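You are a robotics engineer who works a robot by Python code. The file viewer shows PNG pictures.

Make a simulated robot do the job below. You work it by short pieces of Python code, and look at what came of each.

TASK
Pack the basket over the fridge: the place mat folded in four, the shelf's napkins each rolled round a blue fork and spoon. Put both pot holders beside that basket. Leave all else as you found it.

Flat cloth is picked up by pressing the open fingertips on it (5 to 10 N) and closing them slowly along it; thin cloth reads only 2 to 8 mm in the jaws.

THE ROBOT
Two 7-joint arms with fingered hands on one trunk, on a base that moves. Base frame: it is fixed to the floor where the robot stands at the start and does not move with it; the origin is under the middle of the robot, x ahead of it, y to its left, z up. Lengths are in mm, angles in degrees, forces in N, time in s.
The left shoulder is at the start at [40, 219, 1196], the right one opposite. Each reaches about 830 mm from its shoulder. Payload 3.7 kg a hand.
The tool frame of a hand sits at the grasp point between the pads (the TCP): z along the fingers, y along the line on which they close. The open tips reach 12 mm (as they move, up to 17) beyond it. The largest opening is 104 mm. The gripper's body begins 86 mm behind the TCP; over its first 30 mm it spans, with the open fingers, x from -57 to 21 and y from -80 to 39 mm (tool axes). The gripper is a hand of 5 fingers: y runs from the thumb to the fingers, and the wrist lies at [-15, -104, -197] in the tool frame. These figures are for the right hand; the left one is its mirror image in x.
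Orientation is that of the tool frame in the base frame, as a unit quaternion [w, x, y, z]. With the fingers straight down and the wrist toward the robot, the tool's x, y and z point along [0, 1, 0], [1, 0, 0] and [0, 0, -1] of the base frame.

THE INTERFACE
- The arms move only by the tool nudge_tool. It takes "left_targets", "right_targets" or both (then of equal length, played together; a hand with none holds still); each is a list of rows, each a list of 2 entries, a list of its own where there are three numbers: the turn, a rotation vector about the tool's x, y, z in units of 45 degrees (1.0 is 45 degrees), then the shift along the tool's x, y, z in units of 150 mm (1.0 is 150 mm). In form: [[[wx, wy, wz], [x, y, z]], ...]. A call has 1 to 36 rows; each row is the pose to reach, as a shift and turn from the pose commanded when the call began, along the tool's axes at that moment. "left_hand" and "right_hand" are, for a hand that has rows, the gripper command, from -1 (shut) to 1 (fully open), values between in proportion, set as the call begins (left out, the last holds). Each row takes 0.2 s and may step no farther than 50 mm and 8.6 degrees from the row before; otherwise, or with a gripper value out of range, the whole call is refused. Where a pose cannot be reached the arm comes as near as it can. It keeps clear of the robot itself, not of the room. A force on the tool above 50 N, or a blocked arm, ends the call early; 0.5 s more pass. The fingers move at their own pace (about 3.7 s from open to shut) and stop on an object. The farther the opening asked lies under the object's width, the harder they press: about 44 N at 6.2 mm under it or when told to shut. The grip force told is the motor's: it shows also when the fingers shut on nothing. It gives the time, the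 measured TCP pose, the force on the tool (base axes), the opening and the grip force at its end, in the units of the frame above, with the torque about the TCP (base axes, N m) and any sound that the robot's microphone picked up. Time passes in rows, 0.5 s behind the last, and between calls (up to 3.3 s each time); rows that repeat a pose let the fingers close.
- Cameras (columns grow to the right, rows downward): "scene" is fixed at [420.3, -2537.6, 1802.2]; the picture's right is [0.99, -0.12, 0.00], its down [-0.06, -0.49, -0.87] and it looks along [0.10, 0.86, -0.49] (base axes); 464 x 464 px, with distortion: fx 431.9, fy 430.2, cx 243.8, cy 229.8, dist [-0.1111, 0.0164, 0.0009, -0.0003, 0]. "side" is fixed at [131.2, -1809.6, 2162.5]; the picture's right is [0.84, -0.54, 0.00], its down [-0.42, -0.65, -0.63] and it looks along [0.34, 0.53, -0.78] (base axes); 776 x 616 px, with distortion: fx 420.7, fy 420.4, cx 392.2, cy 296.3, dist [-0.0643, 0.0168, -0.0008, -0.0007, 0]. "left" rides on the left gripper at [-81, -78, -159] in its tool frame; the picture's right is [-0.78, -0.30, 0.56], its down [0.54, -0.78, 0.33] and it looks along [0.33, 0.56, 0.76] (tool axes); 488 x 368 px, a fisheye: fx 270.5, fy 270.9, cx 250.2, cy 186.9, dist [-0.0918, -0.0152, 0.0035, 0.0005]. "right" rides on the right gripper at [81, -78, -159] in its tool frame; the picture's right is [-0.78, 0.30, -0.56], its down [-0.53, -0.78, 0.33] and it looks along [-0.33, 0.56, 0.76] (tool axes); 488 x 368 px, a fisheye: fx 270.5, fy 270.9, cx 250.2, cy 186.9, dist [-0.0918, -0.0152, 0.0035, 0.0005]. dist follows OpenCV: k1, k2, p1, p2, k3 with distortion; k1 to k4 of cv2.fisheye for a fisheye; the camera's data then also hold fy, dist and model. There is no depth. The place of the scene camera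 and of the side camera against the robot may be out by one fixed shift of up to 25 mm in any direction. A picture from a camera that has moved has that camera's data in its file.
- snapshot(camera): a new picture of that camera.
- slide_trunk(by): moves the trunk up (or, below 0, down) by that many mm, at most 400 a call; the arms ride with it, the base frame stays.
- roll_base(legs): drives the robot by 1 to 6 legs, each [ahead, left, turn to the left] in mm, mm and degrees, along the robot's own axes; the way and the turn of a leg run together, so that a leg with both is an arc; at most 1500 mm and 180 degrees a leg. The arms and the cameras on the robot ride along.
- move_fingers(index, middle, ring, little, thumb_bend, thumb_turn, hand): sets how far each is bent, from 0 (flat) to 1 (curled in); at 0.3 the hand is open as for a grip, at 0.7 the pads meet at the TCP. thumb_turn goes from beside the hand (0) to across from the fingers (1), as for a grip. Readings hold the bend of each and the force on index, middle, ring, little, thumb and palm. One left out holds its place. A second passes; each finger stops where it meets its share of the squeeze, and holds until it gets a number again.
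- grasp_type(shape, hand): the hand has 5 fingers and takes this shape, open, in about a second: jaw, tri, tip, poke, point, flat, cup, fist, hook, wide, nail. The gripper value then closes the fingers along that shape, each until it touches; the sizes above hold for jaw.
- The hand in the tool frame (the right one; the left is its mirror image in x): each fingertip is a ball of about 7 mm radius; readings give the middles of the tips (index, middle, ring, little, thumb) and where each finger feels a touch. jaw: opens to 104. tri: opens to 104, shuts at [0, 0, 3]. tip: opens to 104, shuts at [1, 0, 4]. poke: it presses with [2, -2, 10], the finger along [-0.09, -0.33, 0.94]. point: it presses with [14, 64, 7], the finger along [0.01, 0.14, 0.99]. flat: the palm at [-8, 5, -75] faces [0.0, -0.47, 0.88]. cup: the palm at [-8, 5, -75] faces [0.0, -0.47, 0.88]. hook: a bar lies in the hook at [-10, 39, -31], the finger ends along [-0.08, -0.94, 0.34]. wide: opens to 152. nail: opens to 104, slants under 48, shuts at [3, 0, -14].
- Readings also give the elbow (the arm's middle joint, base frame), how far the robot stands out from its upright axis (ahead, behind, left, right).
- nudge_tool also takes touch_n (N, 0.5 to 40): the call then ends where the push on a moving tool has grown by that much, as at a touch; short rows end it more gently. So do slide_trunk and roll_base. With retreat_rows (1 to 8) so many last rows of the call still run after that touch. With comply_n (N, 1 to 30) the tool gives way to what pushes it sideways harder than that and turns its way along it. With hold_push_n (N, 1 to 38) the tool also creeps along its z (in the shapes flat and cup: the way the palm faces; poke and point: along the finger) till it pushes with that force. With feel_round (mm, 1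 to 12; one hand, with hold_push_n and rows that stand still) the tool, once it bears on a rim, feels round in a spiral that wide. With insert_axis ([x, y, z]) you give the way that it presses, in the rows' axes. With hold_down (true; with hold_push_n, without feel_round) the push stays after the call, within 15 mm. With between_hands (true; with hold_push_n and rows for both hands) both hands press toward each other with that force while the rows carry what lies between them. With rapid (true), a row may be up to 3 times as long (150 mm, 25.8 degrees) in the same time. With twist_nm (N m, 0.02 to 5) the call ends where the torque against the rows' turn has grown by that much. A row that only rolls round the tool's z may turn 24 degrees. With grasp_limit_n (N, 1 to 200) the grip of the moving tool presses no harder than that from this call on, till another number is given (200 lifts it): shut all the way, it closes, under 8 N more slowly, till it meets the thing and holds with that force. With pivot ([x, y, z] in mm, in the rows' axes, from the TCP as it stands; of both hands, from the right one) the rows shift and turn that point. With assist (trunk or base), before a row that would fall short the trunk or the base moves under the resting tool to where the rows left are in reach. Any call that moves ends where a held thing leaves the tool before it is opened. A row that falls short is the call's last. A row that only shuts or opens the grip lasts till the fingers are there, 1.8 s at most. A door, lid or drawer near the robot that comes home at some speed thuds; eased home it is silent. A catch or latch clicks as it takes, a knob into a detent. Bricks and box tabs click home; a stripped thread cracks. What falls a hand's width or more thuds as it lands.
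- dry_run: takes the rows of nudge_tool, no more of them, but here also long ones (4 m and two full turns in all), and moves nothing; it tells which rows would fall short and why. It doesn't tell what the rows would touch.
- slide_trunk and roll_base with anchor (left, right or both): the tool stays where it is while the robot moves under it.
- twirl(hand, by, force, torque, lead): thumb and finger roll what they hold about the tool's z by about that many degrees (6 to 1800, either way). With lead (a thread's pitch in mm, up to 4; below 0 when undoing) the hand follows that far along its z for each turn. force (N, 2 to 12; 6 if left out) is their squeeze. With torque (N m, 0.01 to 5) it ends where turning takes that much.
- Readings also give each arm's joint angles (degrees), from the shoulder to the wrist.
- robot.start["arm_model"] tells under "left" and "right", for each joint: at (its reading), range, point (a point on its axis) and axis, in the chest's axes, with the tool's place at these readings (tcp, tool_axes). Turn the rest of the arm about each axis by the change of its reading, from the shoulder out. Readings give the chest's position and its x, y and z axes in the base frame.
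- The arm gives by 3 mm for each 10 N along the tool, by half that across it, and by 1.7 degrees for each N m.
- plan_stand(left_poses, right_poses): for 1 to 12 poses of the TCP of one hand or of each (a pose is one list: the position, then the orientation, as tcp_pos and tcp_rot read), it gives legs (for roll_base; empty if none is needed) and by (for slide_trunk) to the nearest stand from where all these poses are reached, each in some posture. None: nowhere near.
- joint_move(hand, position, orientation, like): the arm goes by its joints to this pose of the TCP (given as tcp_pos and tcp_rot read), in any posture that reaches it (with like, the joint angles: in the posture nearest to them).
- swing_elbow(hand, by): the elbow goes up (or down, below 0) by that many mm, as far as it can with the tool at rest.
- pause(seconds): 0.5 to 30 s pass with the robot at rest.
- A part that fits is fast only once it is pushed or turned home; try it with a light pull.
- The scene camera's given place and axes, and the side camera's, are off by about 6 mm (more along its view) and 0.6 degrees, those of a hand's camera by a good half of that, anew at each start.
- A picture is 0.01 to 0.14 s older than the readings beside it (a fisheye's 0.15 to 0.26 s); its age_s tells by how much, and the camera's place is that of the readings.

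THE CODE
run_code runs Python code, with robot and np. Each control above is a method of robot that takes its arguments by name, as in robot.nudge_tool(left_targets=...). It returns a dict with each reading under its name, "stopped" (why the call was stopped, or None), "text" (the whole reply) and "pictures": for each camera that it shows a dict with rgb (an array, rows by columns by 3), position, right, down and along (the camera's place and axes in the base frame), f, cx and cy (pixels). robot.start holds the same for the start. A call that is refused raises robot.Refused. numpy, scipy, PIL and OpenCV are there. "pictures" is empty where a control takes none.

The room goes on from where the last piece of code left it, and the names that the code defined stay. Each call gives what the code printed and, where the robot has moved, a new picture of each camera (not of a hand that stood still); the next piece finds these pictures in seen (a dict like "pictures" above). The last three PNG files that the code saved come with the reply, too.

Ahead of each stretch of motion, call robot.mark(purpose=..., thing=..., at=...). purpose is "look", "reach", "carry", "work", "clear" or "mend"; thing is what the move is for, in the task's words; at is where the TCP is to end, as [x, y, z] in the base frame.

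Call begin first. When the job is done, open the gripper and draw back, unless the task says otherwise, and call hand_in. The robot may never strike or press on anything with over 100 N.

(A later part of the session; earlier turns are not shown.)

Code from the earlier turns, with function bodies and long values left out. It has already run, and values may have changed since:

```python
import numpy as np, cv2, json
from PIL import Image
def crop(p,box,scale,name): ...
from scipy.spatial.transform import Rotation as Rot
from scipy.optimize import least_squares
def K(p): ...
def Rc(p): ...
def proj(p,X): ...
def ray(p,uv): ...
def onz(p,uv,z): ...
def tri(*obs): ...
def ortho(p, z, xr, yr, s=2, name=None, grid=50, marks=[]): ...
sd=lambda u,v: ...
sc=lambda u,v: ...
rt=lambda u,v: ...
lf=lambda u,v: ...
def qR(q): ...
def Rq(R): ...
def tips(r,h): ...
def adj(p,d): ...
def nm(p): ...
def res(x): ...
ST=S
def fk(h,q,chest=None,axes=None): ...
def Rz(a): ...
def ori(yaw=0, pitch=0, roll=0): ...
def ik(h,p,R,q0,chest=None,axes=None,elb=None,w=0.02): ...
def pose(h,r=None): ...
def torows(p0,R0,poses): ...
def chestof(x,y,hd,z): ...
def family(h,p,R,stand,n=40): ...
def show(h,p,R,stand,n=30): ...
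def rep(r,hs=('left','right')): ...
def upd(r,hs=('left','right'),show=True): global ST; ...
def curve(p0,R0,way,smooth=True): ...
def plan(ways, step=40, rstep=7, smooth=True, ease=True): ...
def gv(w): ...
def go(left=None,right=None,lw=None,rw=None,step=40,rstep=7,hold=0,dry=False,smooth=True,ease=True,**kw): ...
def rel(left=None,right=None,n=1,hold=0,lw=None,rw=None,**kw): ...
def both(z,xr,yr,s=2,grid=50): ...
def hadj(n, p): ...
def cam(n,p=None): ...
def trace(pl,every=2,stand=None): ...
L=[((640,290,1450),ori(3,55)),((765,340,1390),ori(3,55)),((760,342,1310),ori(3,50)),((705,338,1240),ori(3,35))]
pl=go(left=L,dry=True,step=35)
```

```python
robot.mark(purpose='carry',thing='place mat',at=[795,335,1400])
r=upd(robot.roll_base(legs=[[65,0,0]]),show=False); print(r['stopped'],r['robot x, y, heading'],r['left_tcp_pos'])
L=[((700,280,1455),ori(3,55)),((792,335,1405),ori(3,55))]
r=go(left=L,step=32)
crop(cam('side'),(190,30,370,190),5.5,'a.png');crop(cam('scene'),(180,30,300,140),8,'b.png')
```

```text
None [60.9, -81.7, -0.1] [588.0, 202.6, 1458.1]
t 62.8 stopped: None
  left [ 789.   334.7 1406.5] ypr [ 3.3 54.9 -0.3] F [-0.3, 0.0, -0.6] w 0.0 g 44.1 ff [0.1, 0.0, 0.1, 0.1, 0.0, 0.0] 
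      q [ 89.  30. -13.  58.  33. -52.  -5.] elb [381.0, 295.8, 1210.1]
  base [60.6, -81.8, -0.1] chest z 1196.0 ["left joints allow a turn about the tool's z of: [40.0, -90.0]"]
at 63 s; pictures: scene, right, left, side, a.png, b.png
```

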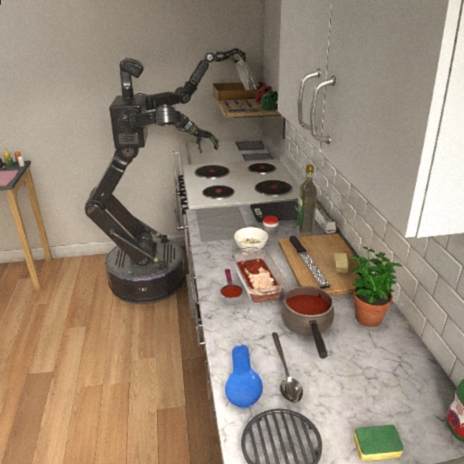

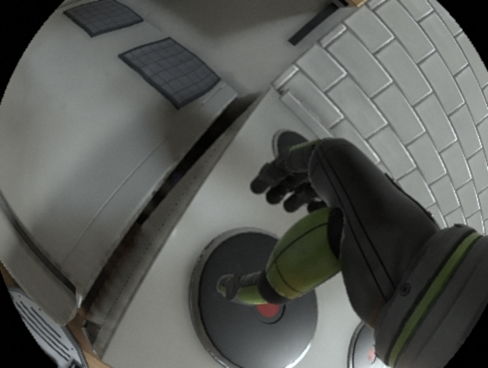

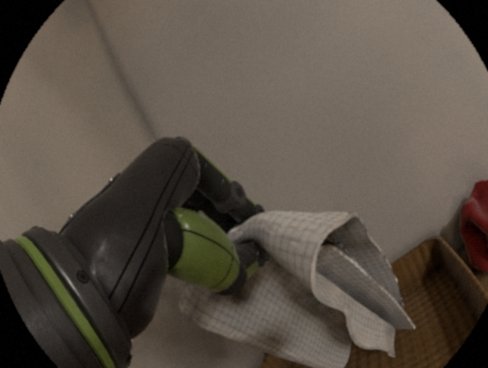

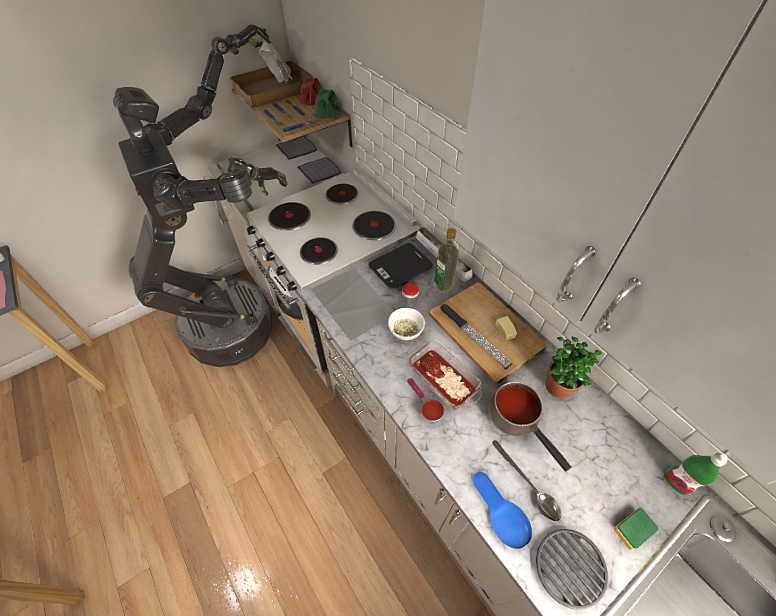

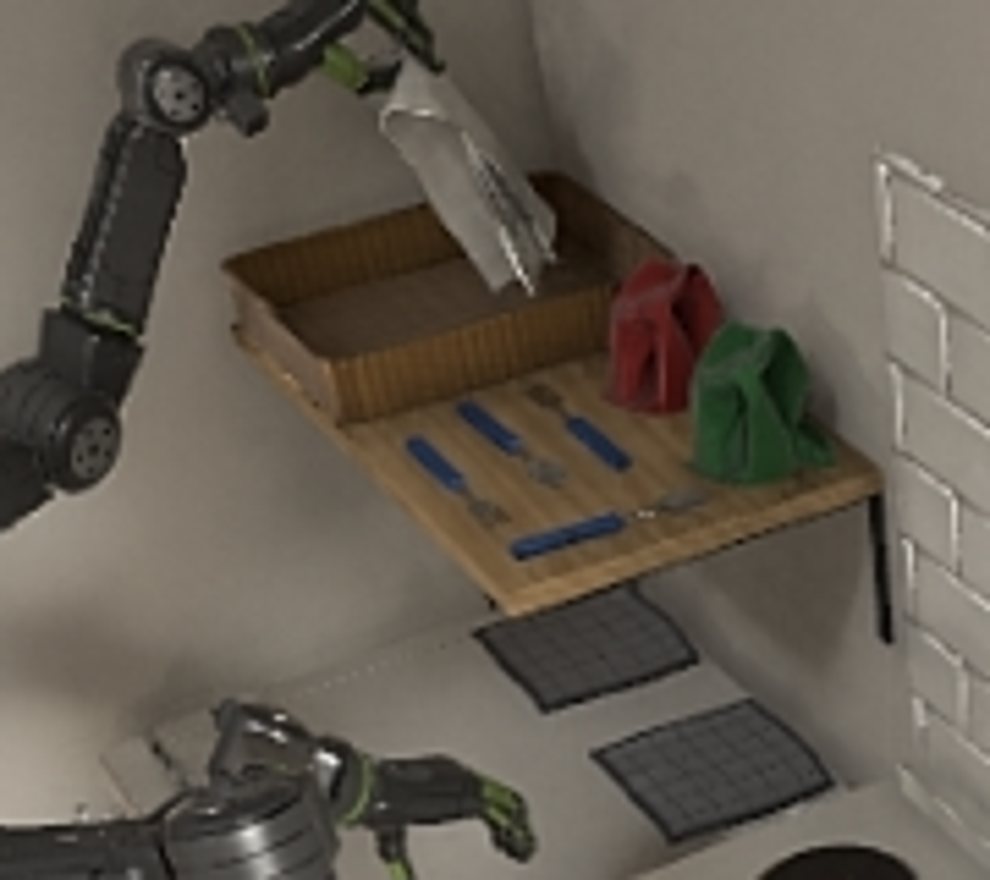

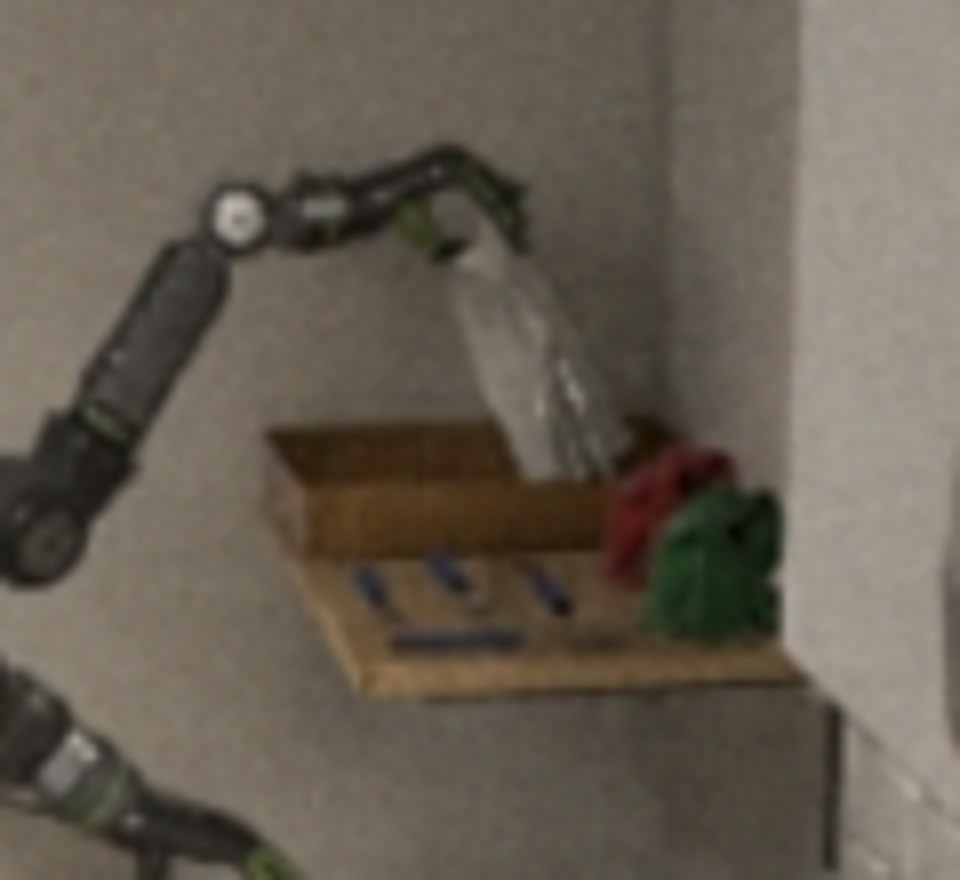

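```python
r=upd(robot.swing_elbow(hand='left',by=-25),('left',))
L=[((818,338,1388),ori(3,57)),((790,338,1340),ori(3,54)),((735,337,1285),ori(3,42))]
r=go(left=L,step=18)
crop(cam('side'),(190,30,370,190),5.5,'a.png');crop(cam('scene'),(180,30,300,140),8,'b.png')
```

```text
t 64.2 stopped: None
  left [ 789.   334.5 1406.4] ypr [ 3.3 54.9 -0.3] F [-0.3, 0.1, -0.4] w 0.0 g 44.2 ff [0.1, 0.0, 0.1, 0.1, 0.0, 0.1] 
      q [ 89.  30. -13.  58.  33. -52.  -5.] elb [381.1, 295.1, 1209.8]
  base [60.6, -81.8, -0.1] chest z 1195.9 ['left hand out of reach, approached as far as the arm can: row 1']
t 66.8 stopped: None
  left [ 736.   337.9 1284.4] ypr [ 2.6 42.4  0.3] F [-0.3, 0.3, -0.1] w 0.0 g 43.8 ff [0.0, 0.0, 0.1, 0.0, 0.0, 0.0] 
      q [ 70.  39.  -9.  80.  36. -67.   3.] elb [346.0, 333.9, 1126.9]
  base [60.6, -81.8, -0.1] chest z 1196.0 ["left joints allow a turn about the tool's z of: [70.0, -120.0]"]
at 67 s; pictures: scene, left, side, a.png, b.png
```

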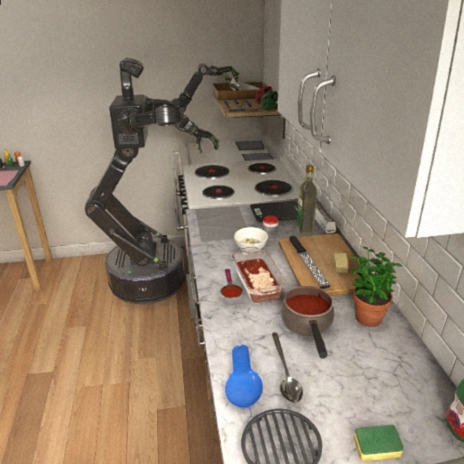

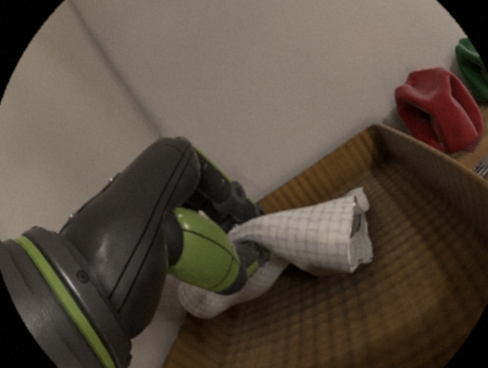

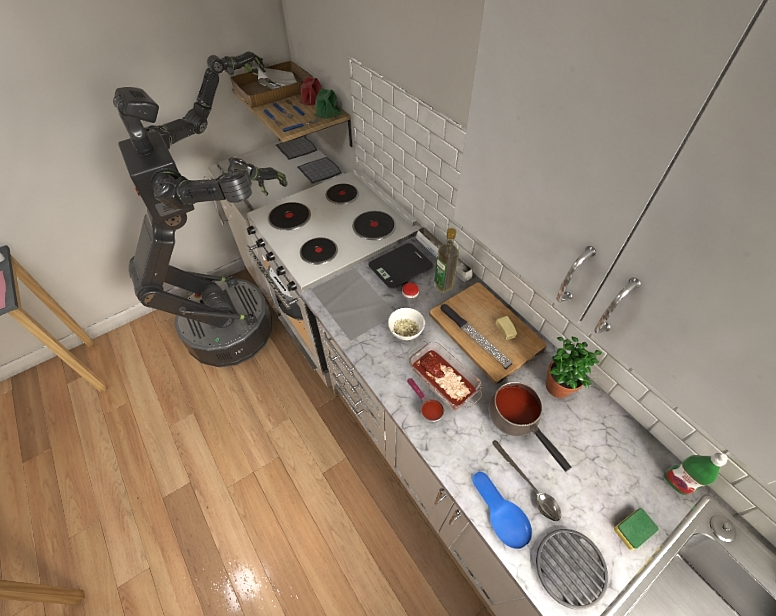

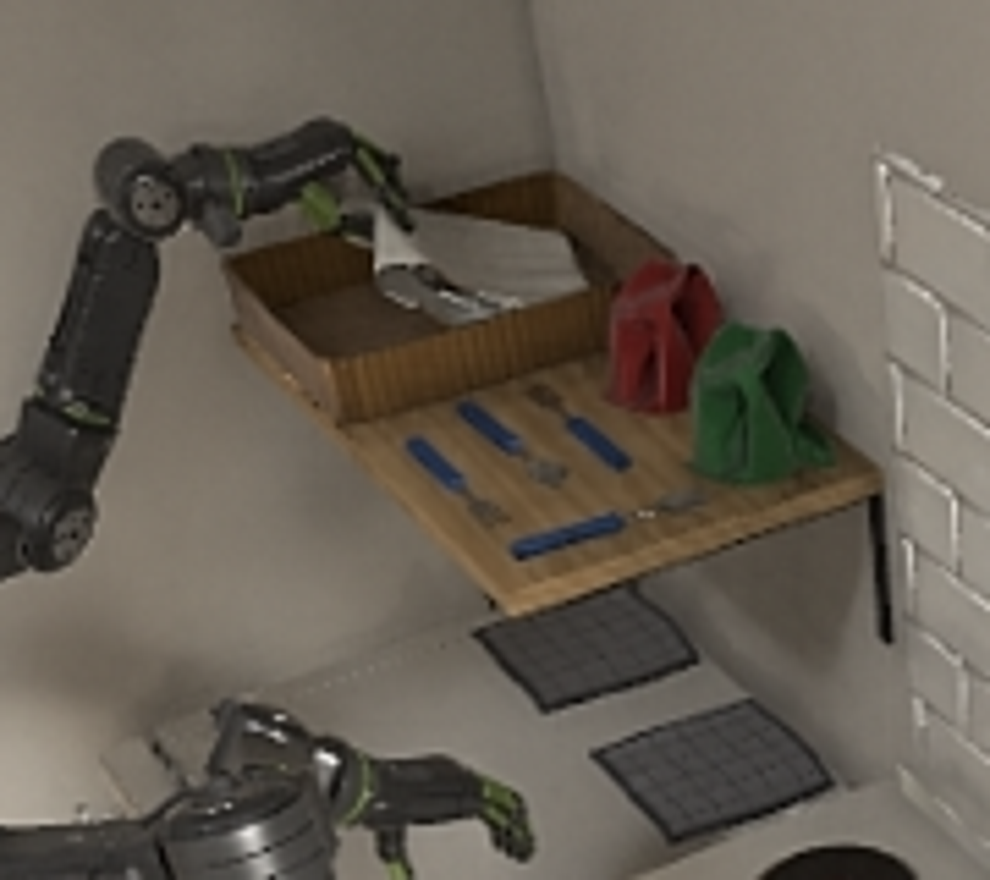

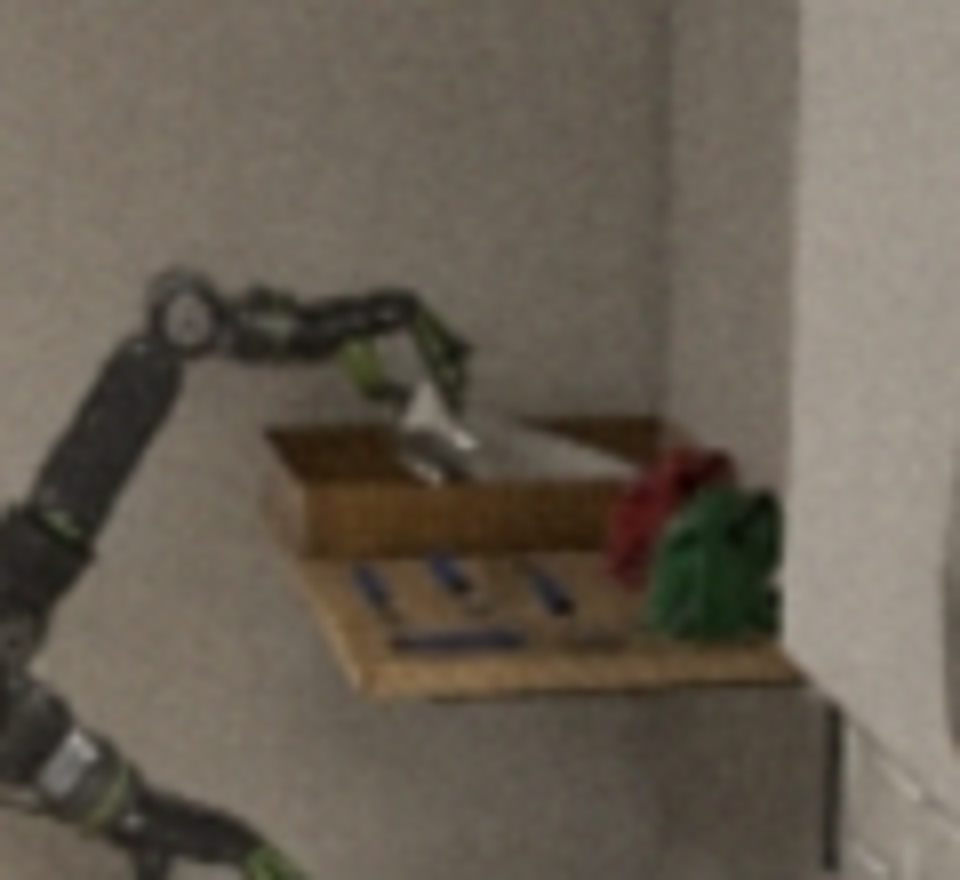

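```python
def circle(h):
    q=np.array(ST[h+'_joint angles']); a,b,pts=fk(h,q); s,e,w=pts[1],pts[3],pts[5]; u=(w-s)/np.linalg.norm(w-s); c=s+u*((e-s)@u)
    for ang in range(-60,61,10):
        e2=c+Rot.from_rotvec(u*np.radians(ang)).apply(e-c); 
        qq=q.copy()
        def f(x):
            aa,bb,pp=fk(h,x); return np.r_[aa-a,np.degrees(Rot.from_matrix(bb@b.T).as_rotvec())*3,(pp[3]-e2)*.1]
        x=least_squares(f,q).x; print(ang,e2.round(),x.round())
circle('left')
```

```text
-60 [ 418.  170. 1148.] [ 78.   3.  36.  80.   1. -80. -36.]
-50 [ 411.  196. 1132.] [ 75.   9.  29.  80.   7. -79. -29.]
-40 [ 402.  224. 1121.] [ 72.  14.  21.  80.  13. -78. -22.]
-30 [ 391.  253. 1115.] [ 70.  20.  14.  80.  19. -76. -16.]
-20 [ 377.  282. 1114.] [ 69.  26.   7.  80.  25. -74.  -9.]
-10 [ 362.  309. 1118.] [ 69.  32.  -1.  80.  31. -70.  -3.]
0 [ 346.  335. 1127.] [ 70.  39.  -9.  80.  36. -67.   3.]
10 [ 330.  358. 1141.] [ 72.  45. -19.  80.  41. -63.   9.]
20 [ 313.  377. 1159.] [ 75.  50. -29.  80.  46. -58.  14.]
30 [ 297.  393. 1182.] [ 81.  55. -42.  80.  50. -53.  20.]
40 [ 281.  404. 1207.] [ 90.  59. -57.  80.  54. -48.  25.]
50 [ 267.  410. 1234.] [101.  62. -75.  80.  58. -42.  30.]
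60 [ 255.  412. 1263.] [115.  63. -95.  80.  61. -37.  36.]
at 67 s; pictures: none, as the robot has not moved
```

```python
r=upd(robot.swing_elbow(hand='left',by=-11),('left',))
if ST['left_elbow'][1]<315:
    r=go(left=[((700,335,1238),ori(5,28))],step=15)
    robot.mark(purpose='clear',thing='place mat',at=[695,335,1245])
    r=go(left=[((696,335,1243),ori(5,25))],step=2,ease=False,lw=45,hold=2)
crop(cam('side'),(190,30,370,190),5.5,'a.png');crop(cam('scene'),(180,30,300,140),8,'b.png')
```

```text
t 67.8 stopped: None
  left [ 736.   337.5 1284.7] ypr [ 2.5 42.2  0.3] F [-0.2, 0.2, 0.2] w 0.0 g 44.1 ff [0.1, 0.0, 0.0, 0.0, 0.0, 0.0] 
      q [ 69.  35.  -4.  80.  33. -69.  -1.] elb [354.8, 319.9, 1122.0]
  base [60.6, -81.8, -0.1] chest z 1196.3 []
at 68 s; pictures: scene, side, a.png, b.png
```

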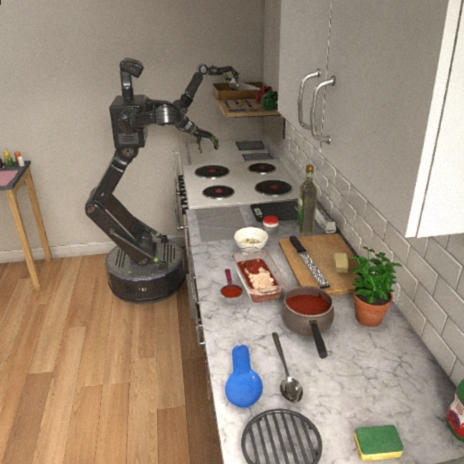

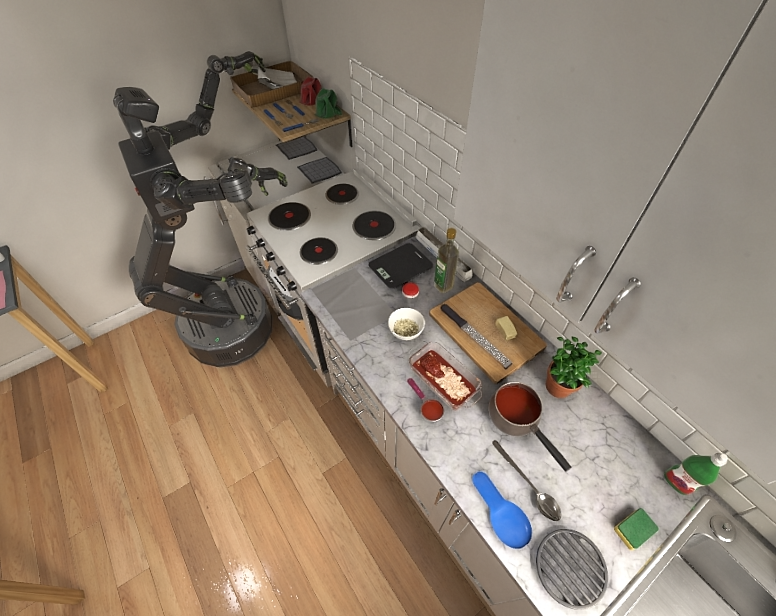

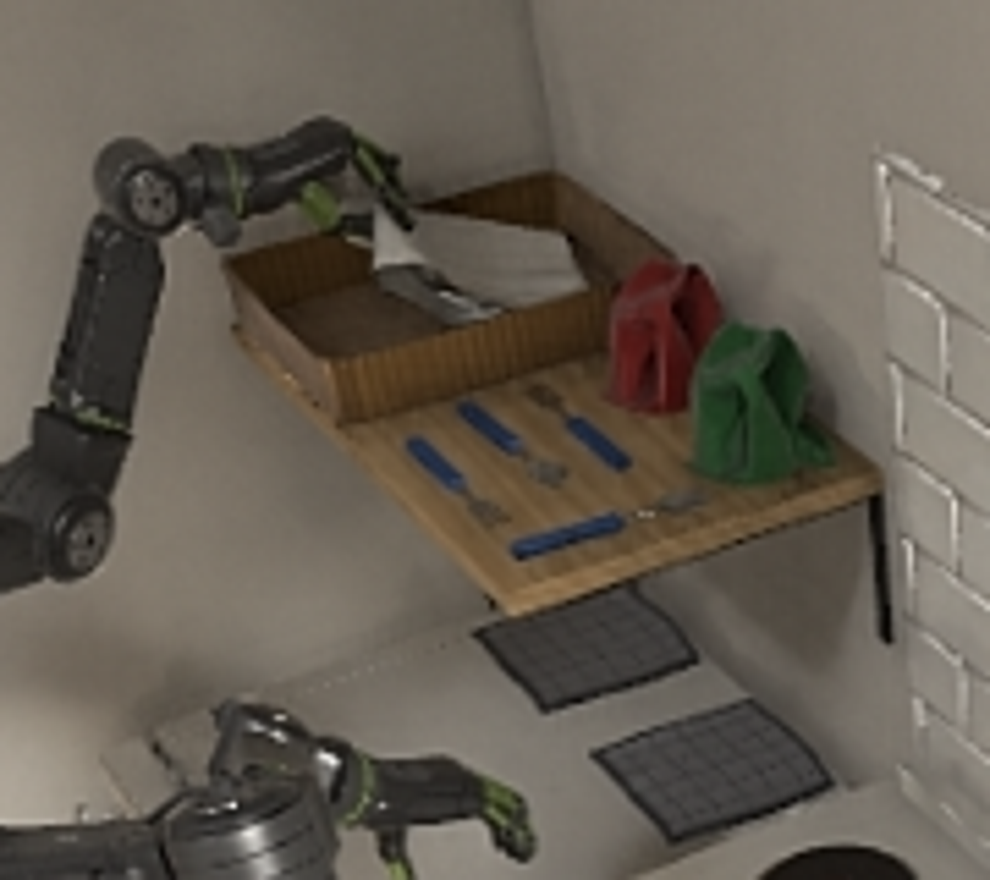

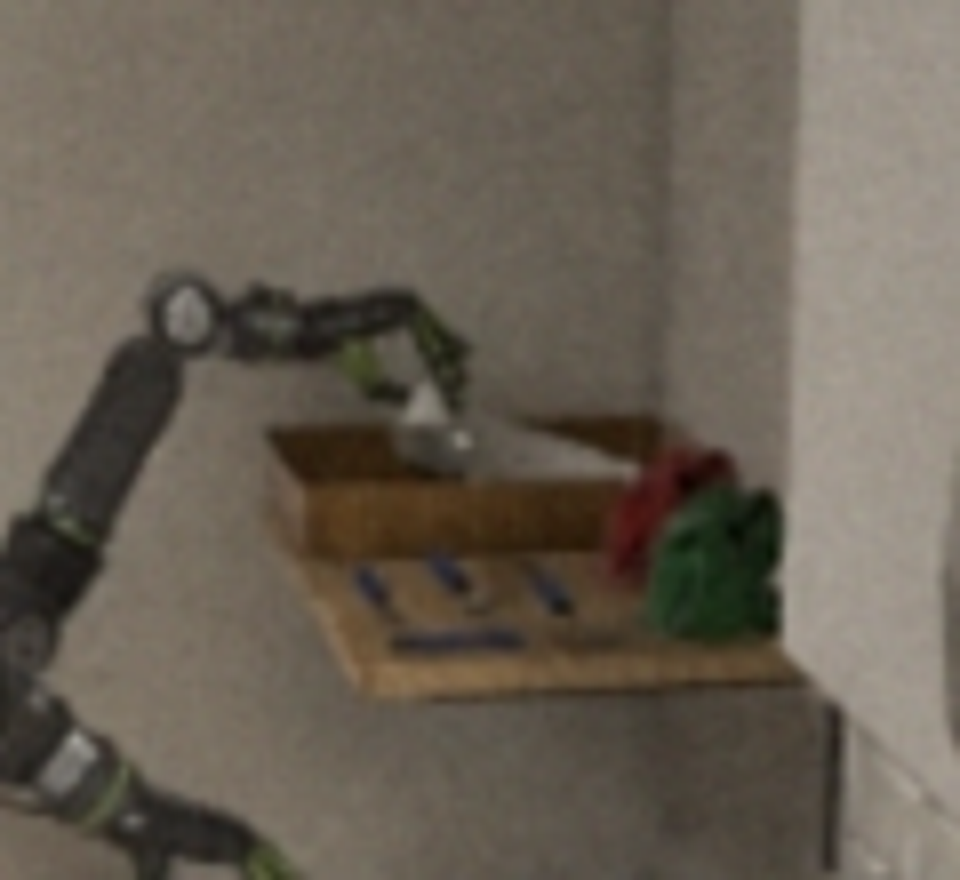

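```python
r=go(left=[((703,335,1240),ori(7,30))],step=15)
robot.mark(purpose='clear',thing='place mat',at=[699,335,1245])
r=go(left=[((699,335,1245),ori(7,27))],step=2,ease=False,lw=45,hold=2)
crop(cam('side'),(190,30,370,190),5.5,'a.png');crop(cam('scene'),(180,30,300,140),8,'b.png')
```

```text
t 69.3 stopped: None
  left [ 702.7  335.1 1239.8] ypr [ 7.1 29.9  0.1] F [0.0, -0.5, 0.2] w 0.0 g 43.7 ff [0.0, 0.0, 0.1, 0.0, 0.0, 0.0] 
      q [ 67.  37.  -6.  86.  30. -83.   6.] elb [348.0, 327.2, 1116.0]
  base [60.6, -81.8, -0.1] chest z 1196.2 ["left joints allow a turn about the tool's z of: [80.0, -120.0]"]
t 70.6 stopped: None
  left [ 699.1  335.7 1245.6] ypr [ 7.2 27.2 -0.1] F [-0.5, -0.1, -0.4] w 45.6 g 0.0 ff [0.0, 0.0, 0.0, 0.0, 0.0, 0.0] 
      q [ 70.  36.  -8.  83.  30. -86.   6.] elb [352.8, 325.0, 1128.2]
  base [60.6, -81.8, -0.1] chest z 1196.2 ["left joints allow a turn about the tool's z of: [80.0, -120.0]"]
at 71 s; pictures: scene, left, side, a.png, b.png
```

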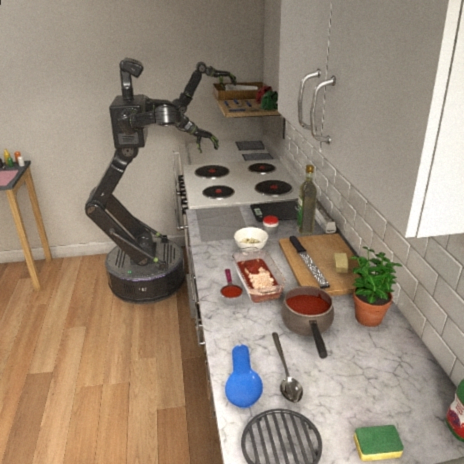

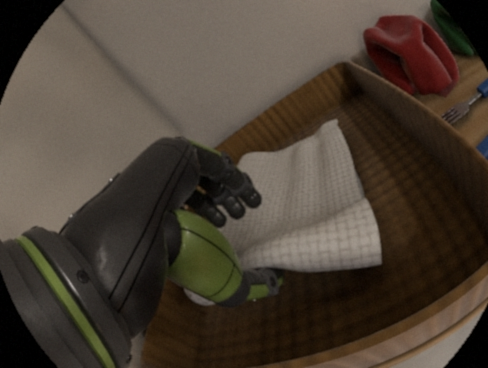

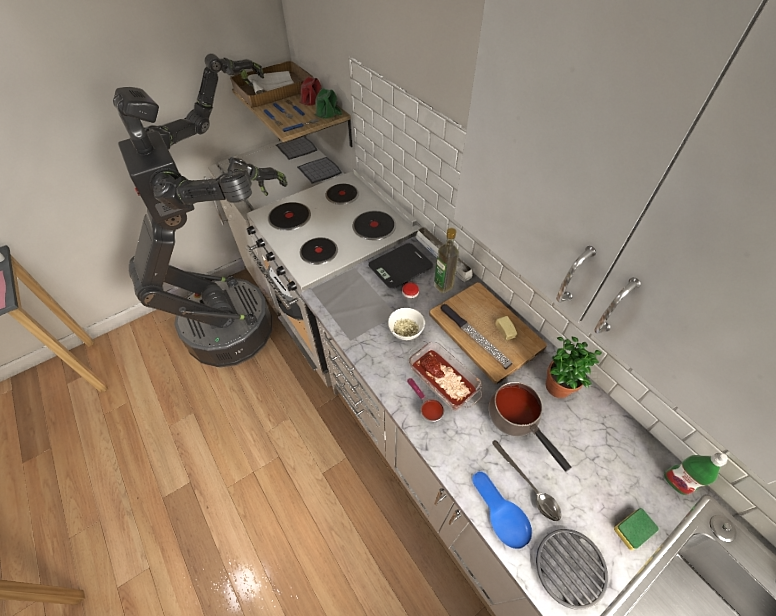

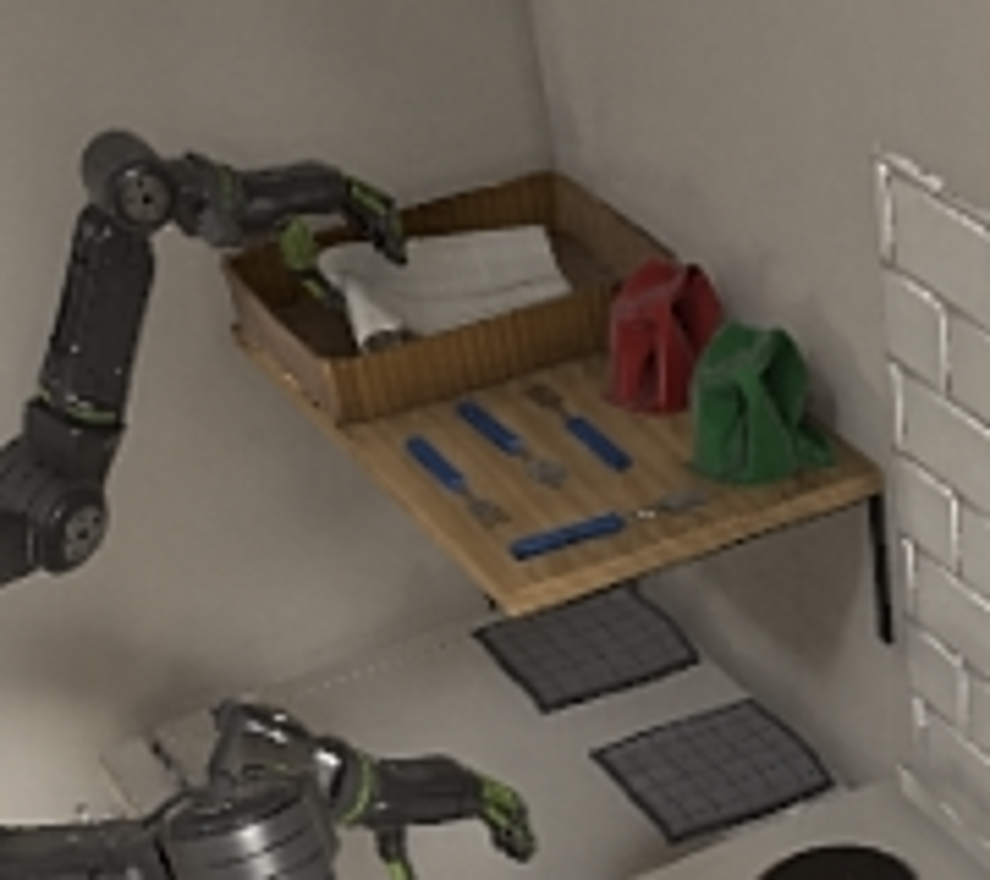

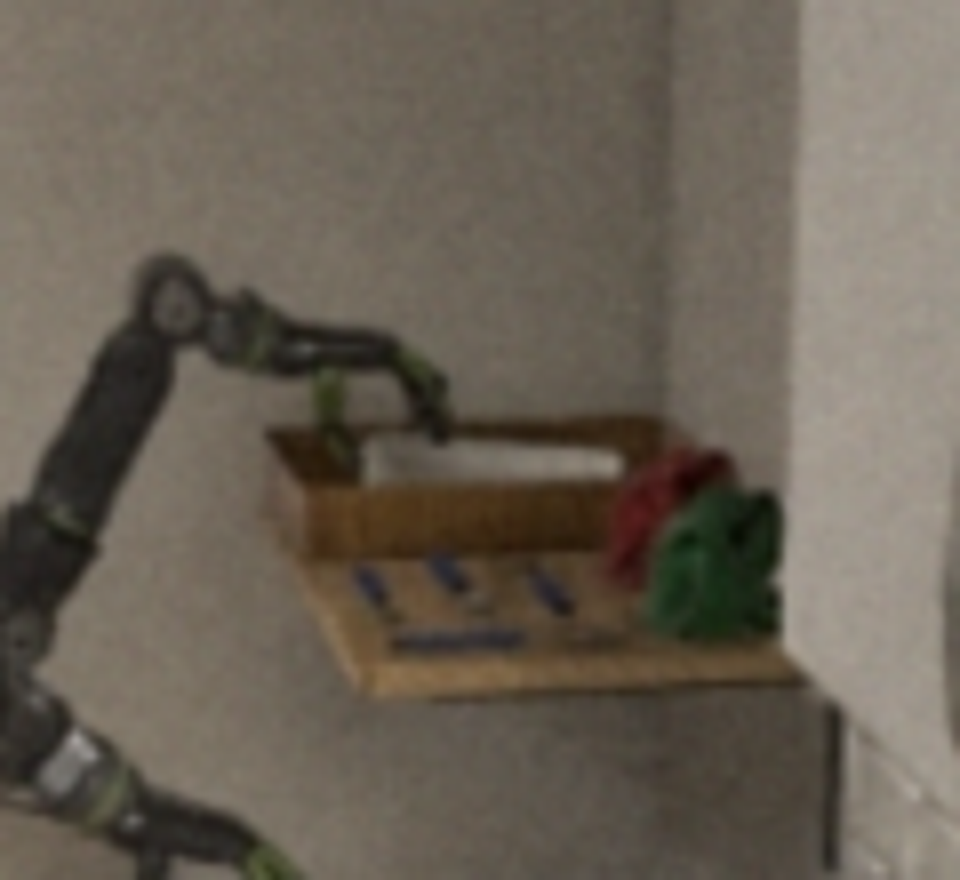

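```python
robot.mark(purpose='clear',thing='place mat',at=[675,320,1310])
L=[((680,333,1254),ori(8,20)),((675,322,1305),ori(8,26))]
r=go(left=L,step=15)
ortho(cam('left'),1210,(570,960),(150,460),2.5,'a.png');crop(cam('side'),(190,30,370,190),5.5,'b.png')
```

```text
t 72.3 stopped: None
  left [ 675.2  320.8 1305.5] ypr [ 7.9 25.8 -0.3] F [-0.6, 0.0, 0.0] w 45.4 g 0.1 ff [0.0, 0.0, 0.0, 0.0, 0.0, 0.0] 
      q [ 81.  35. -10.  82.  30. -96.   7.] elb [365.9, 319.2, 1174.1]
  base [60.6, -81.8, -0.1] chest z 1196.2 ["left joints allow a turn about the tool's z of: [70.0, -110.0]"]
at 72 s; pictures: scene, left, side, a.png, b.png
```

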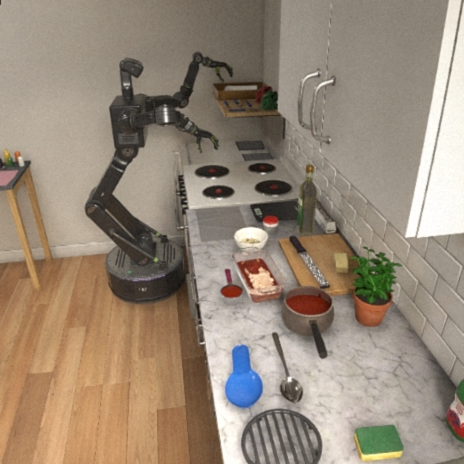

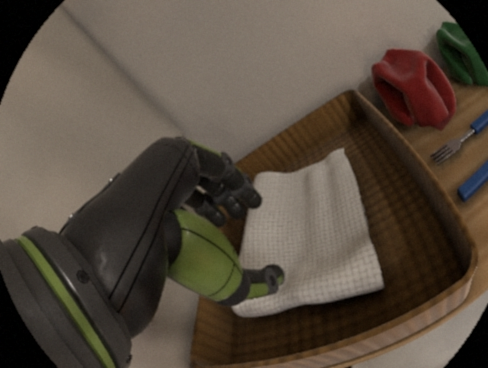

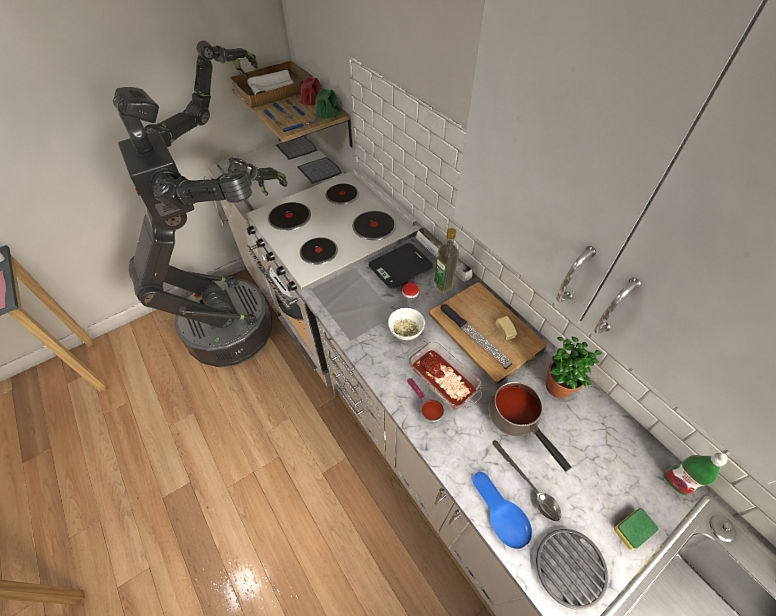

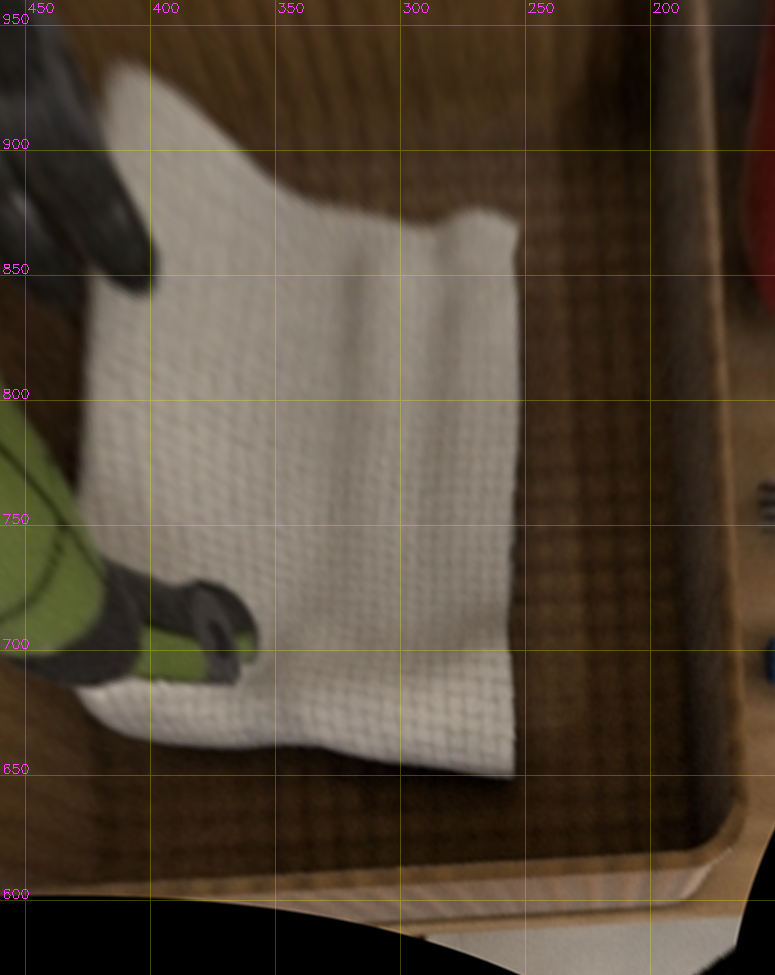

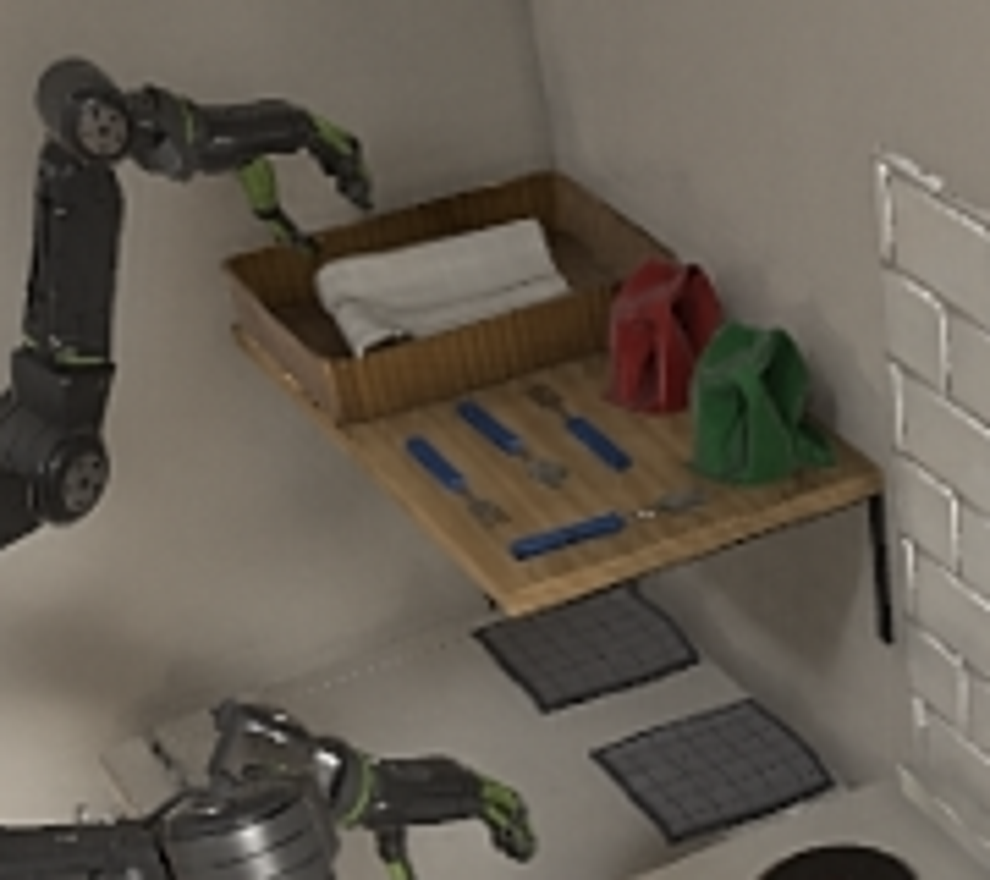

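```python
robot.mark(purpose='reach',thing='red napkin',at=[770,115,1365])
r=go(left=[((710,230,1350),ori(5,32)),((770,115,1365),ori(0,35))],lw=90)
crop(seen['left'],(200,100,440,330),4,'a.png');ortho(cam('left'),1195,(580,980),(-170,230),2.4,'b.png')
```

```text
t 74.9 stopped: None
  left [ 770.   115.4 1363.9] ypr [ 0.1 35.1  0.1] F [-0.5, -0.4, 0.0] w 89.7 g 0.1 ff [0.0, 0.0, 0.1, 0.0, 0.1, 0.1] 
      q [ 92.  12. -23.  65.  18. -80.  15.] elb [416.1, 198.0, 1225.0]
  base [60.6, -81.8, -0.1] chest z 1196.1 ["left joints allow a turn about the tool's z of: [60.0, -70.0]"]
at 75 s; pictures: scene, left, side, a.png, b.png
```

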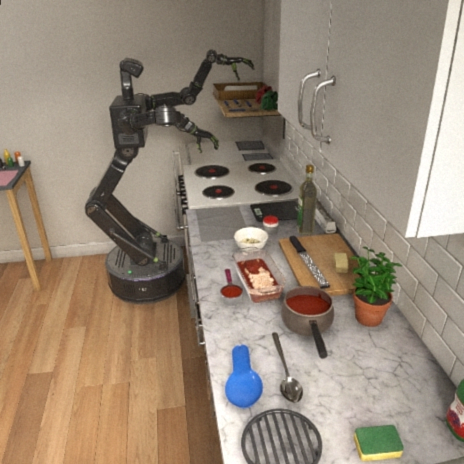

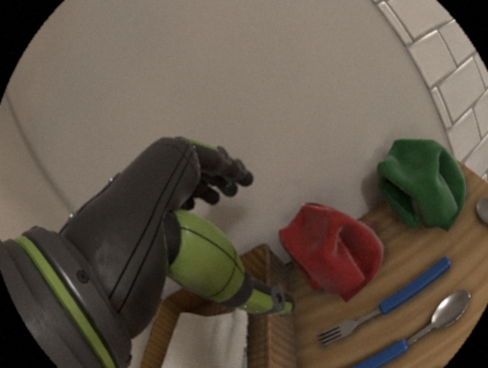

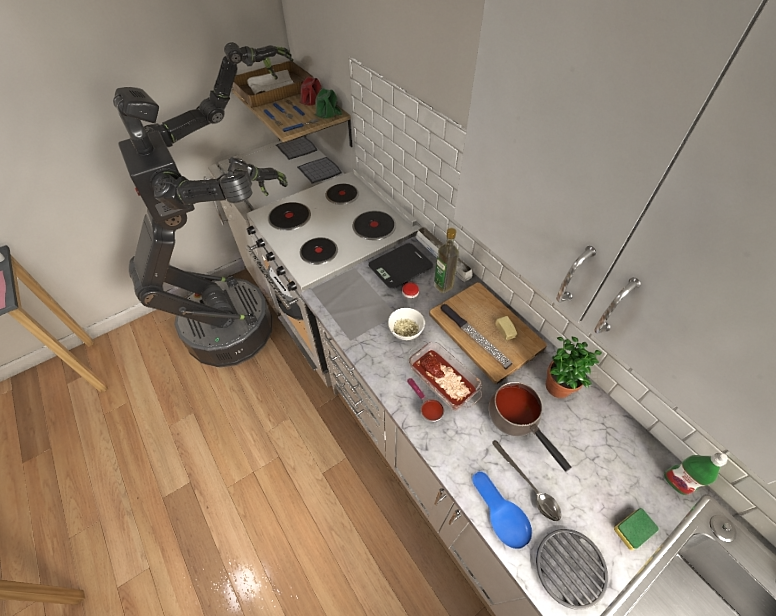

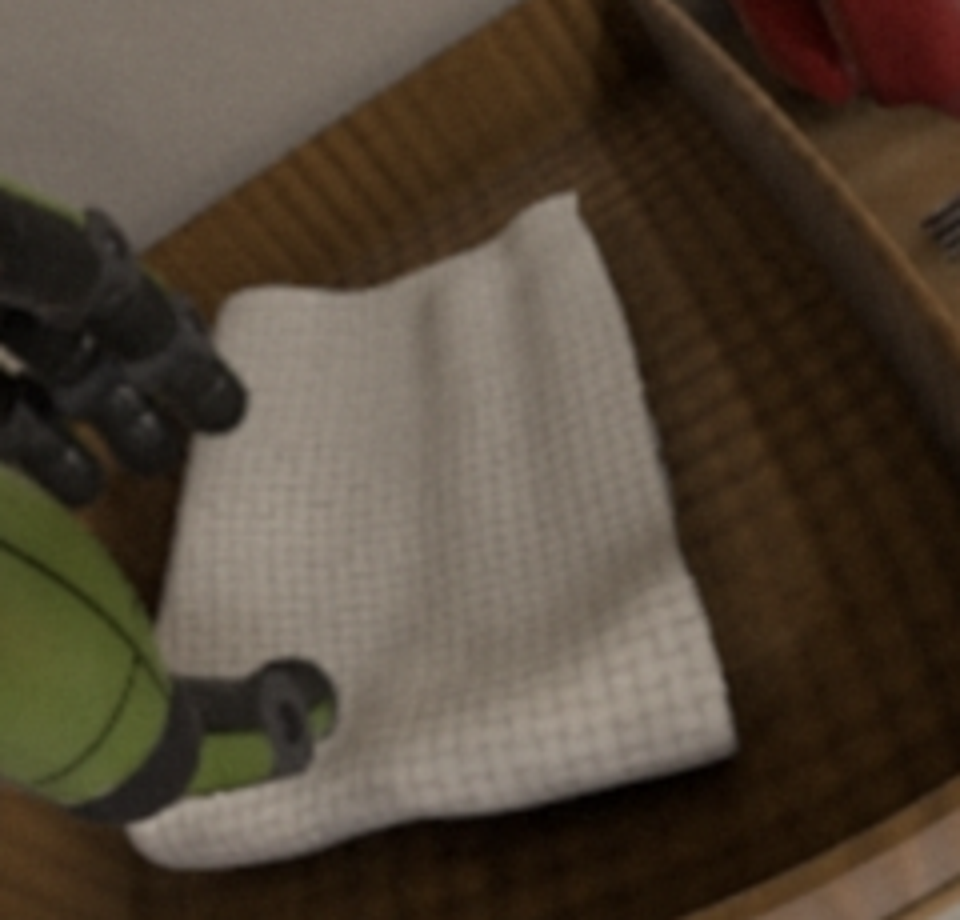

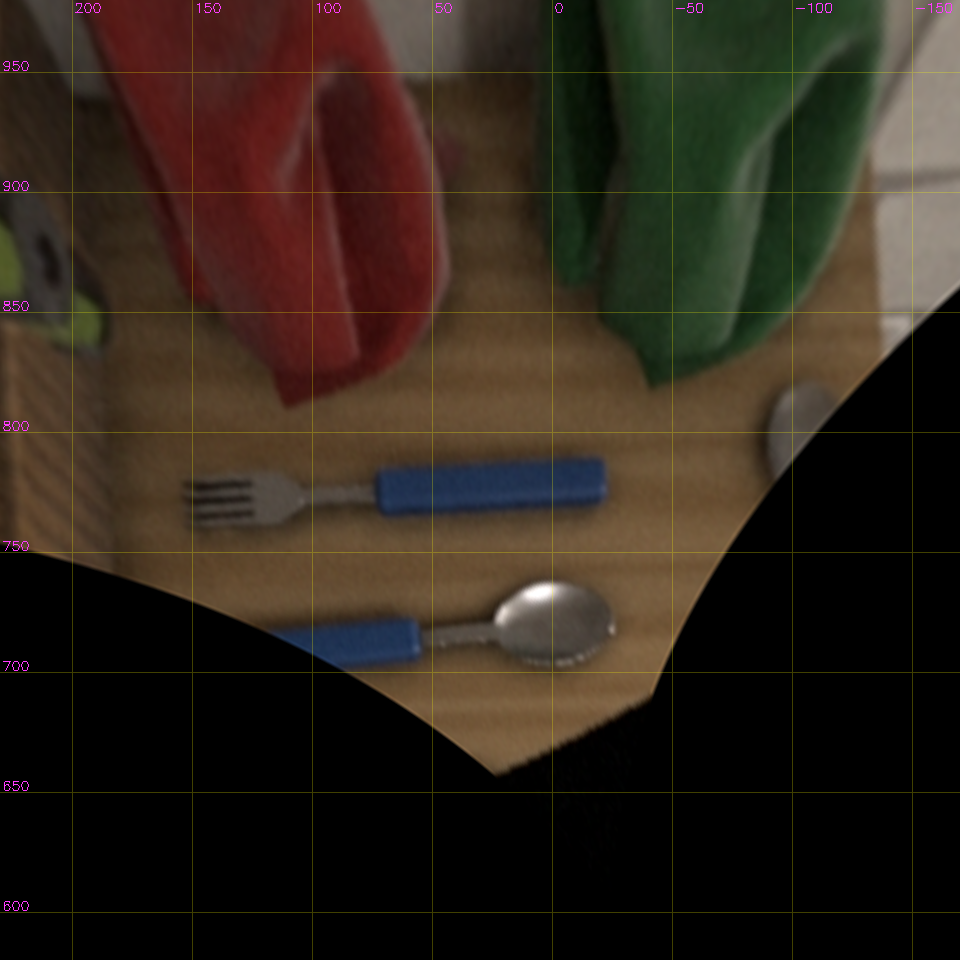

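```python
cl=cam('left'); 
def bright(p,box,scale,name,g=0.7):
    im=(255*(p['rgb']/255.)**g).astype(np.uint8); im=Image.fromarray(im).crop(box)
    im.resize((int(im.width*scale),int(im.height*scale)),Image.BICUBIC).save(name)
def avg(n,k=6):
    ps=[robot.snapshot(camera=n)['pictures'][n] for i in range(k)]; p=dict(ps[-1]); p['rgb']=np.mean([q['rgb'] for q in ps],0).astype(np.uint8); return cam(n,p)
bright(cl,(260,120,488,320),4.5,'a.png'); cs=avg('side'); bright(cs,(290,68,350,128),15,'b.png'); cc=avg('scene'); bright(cc,(240,75,290,120),18,'c.png')
```

```text
at 75 s; pictures: a.png, b.png, c.png
```

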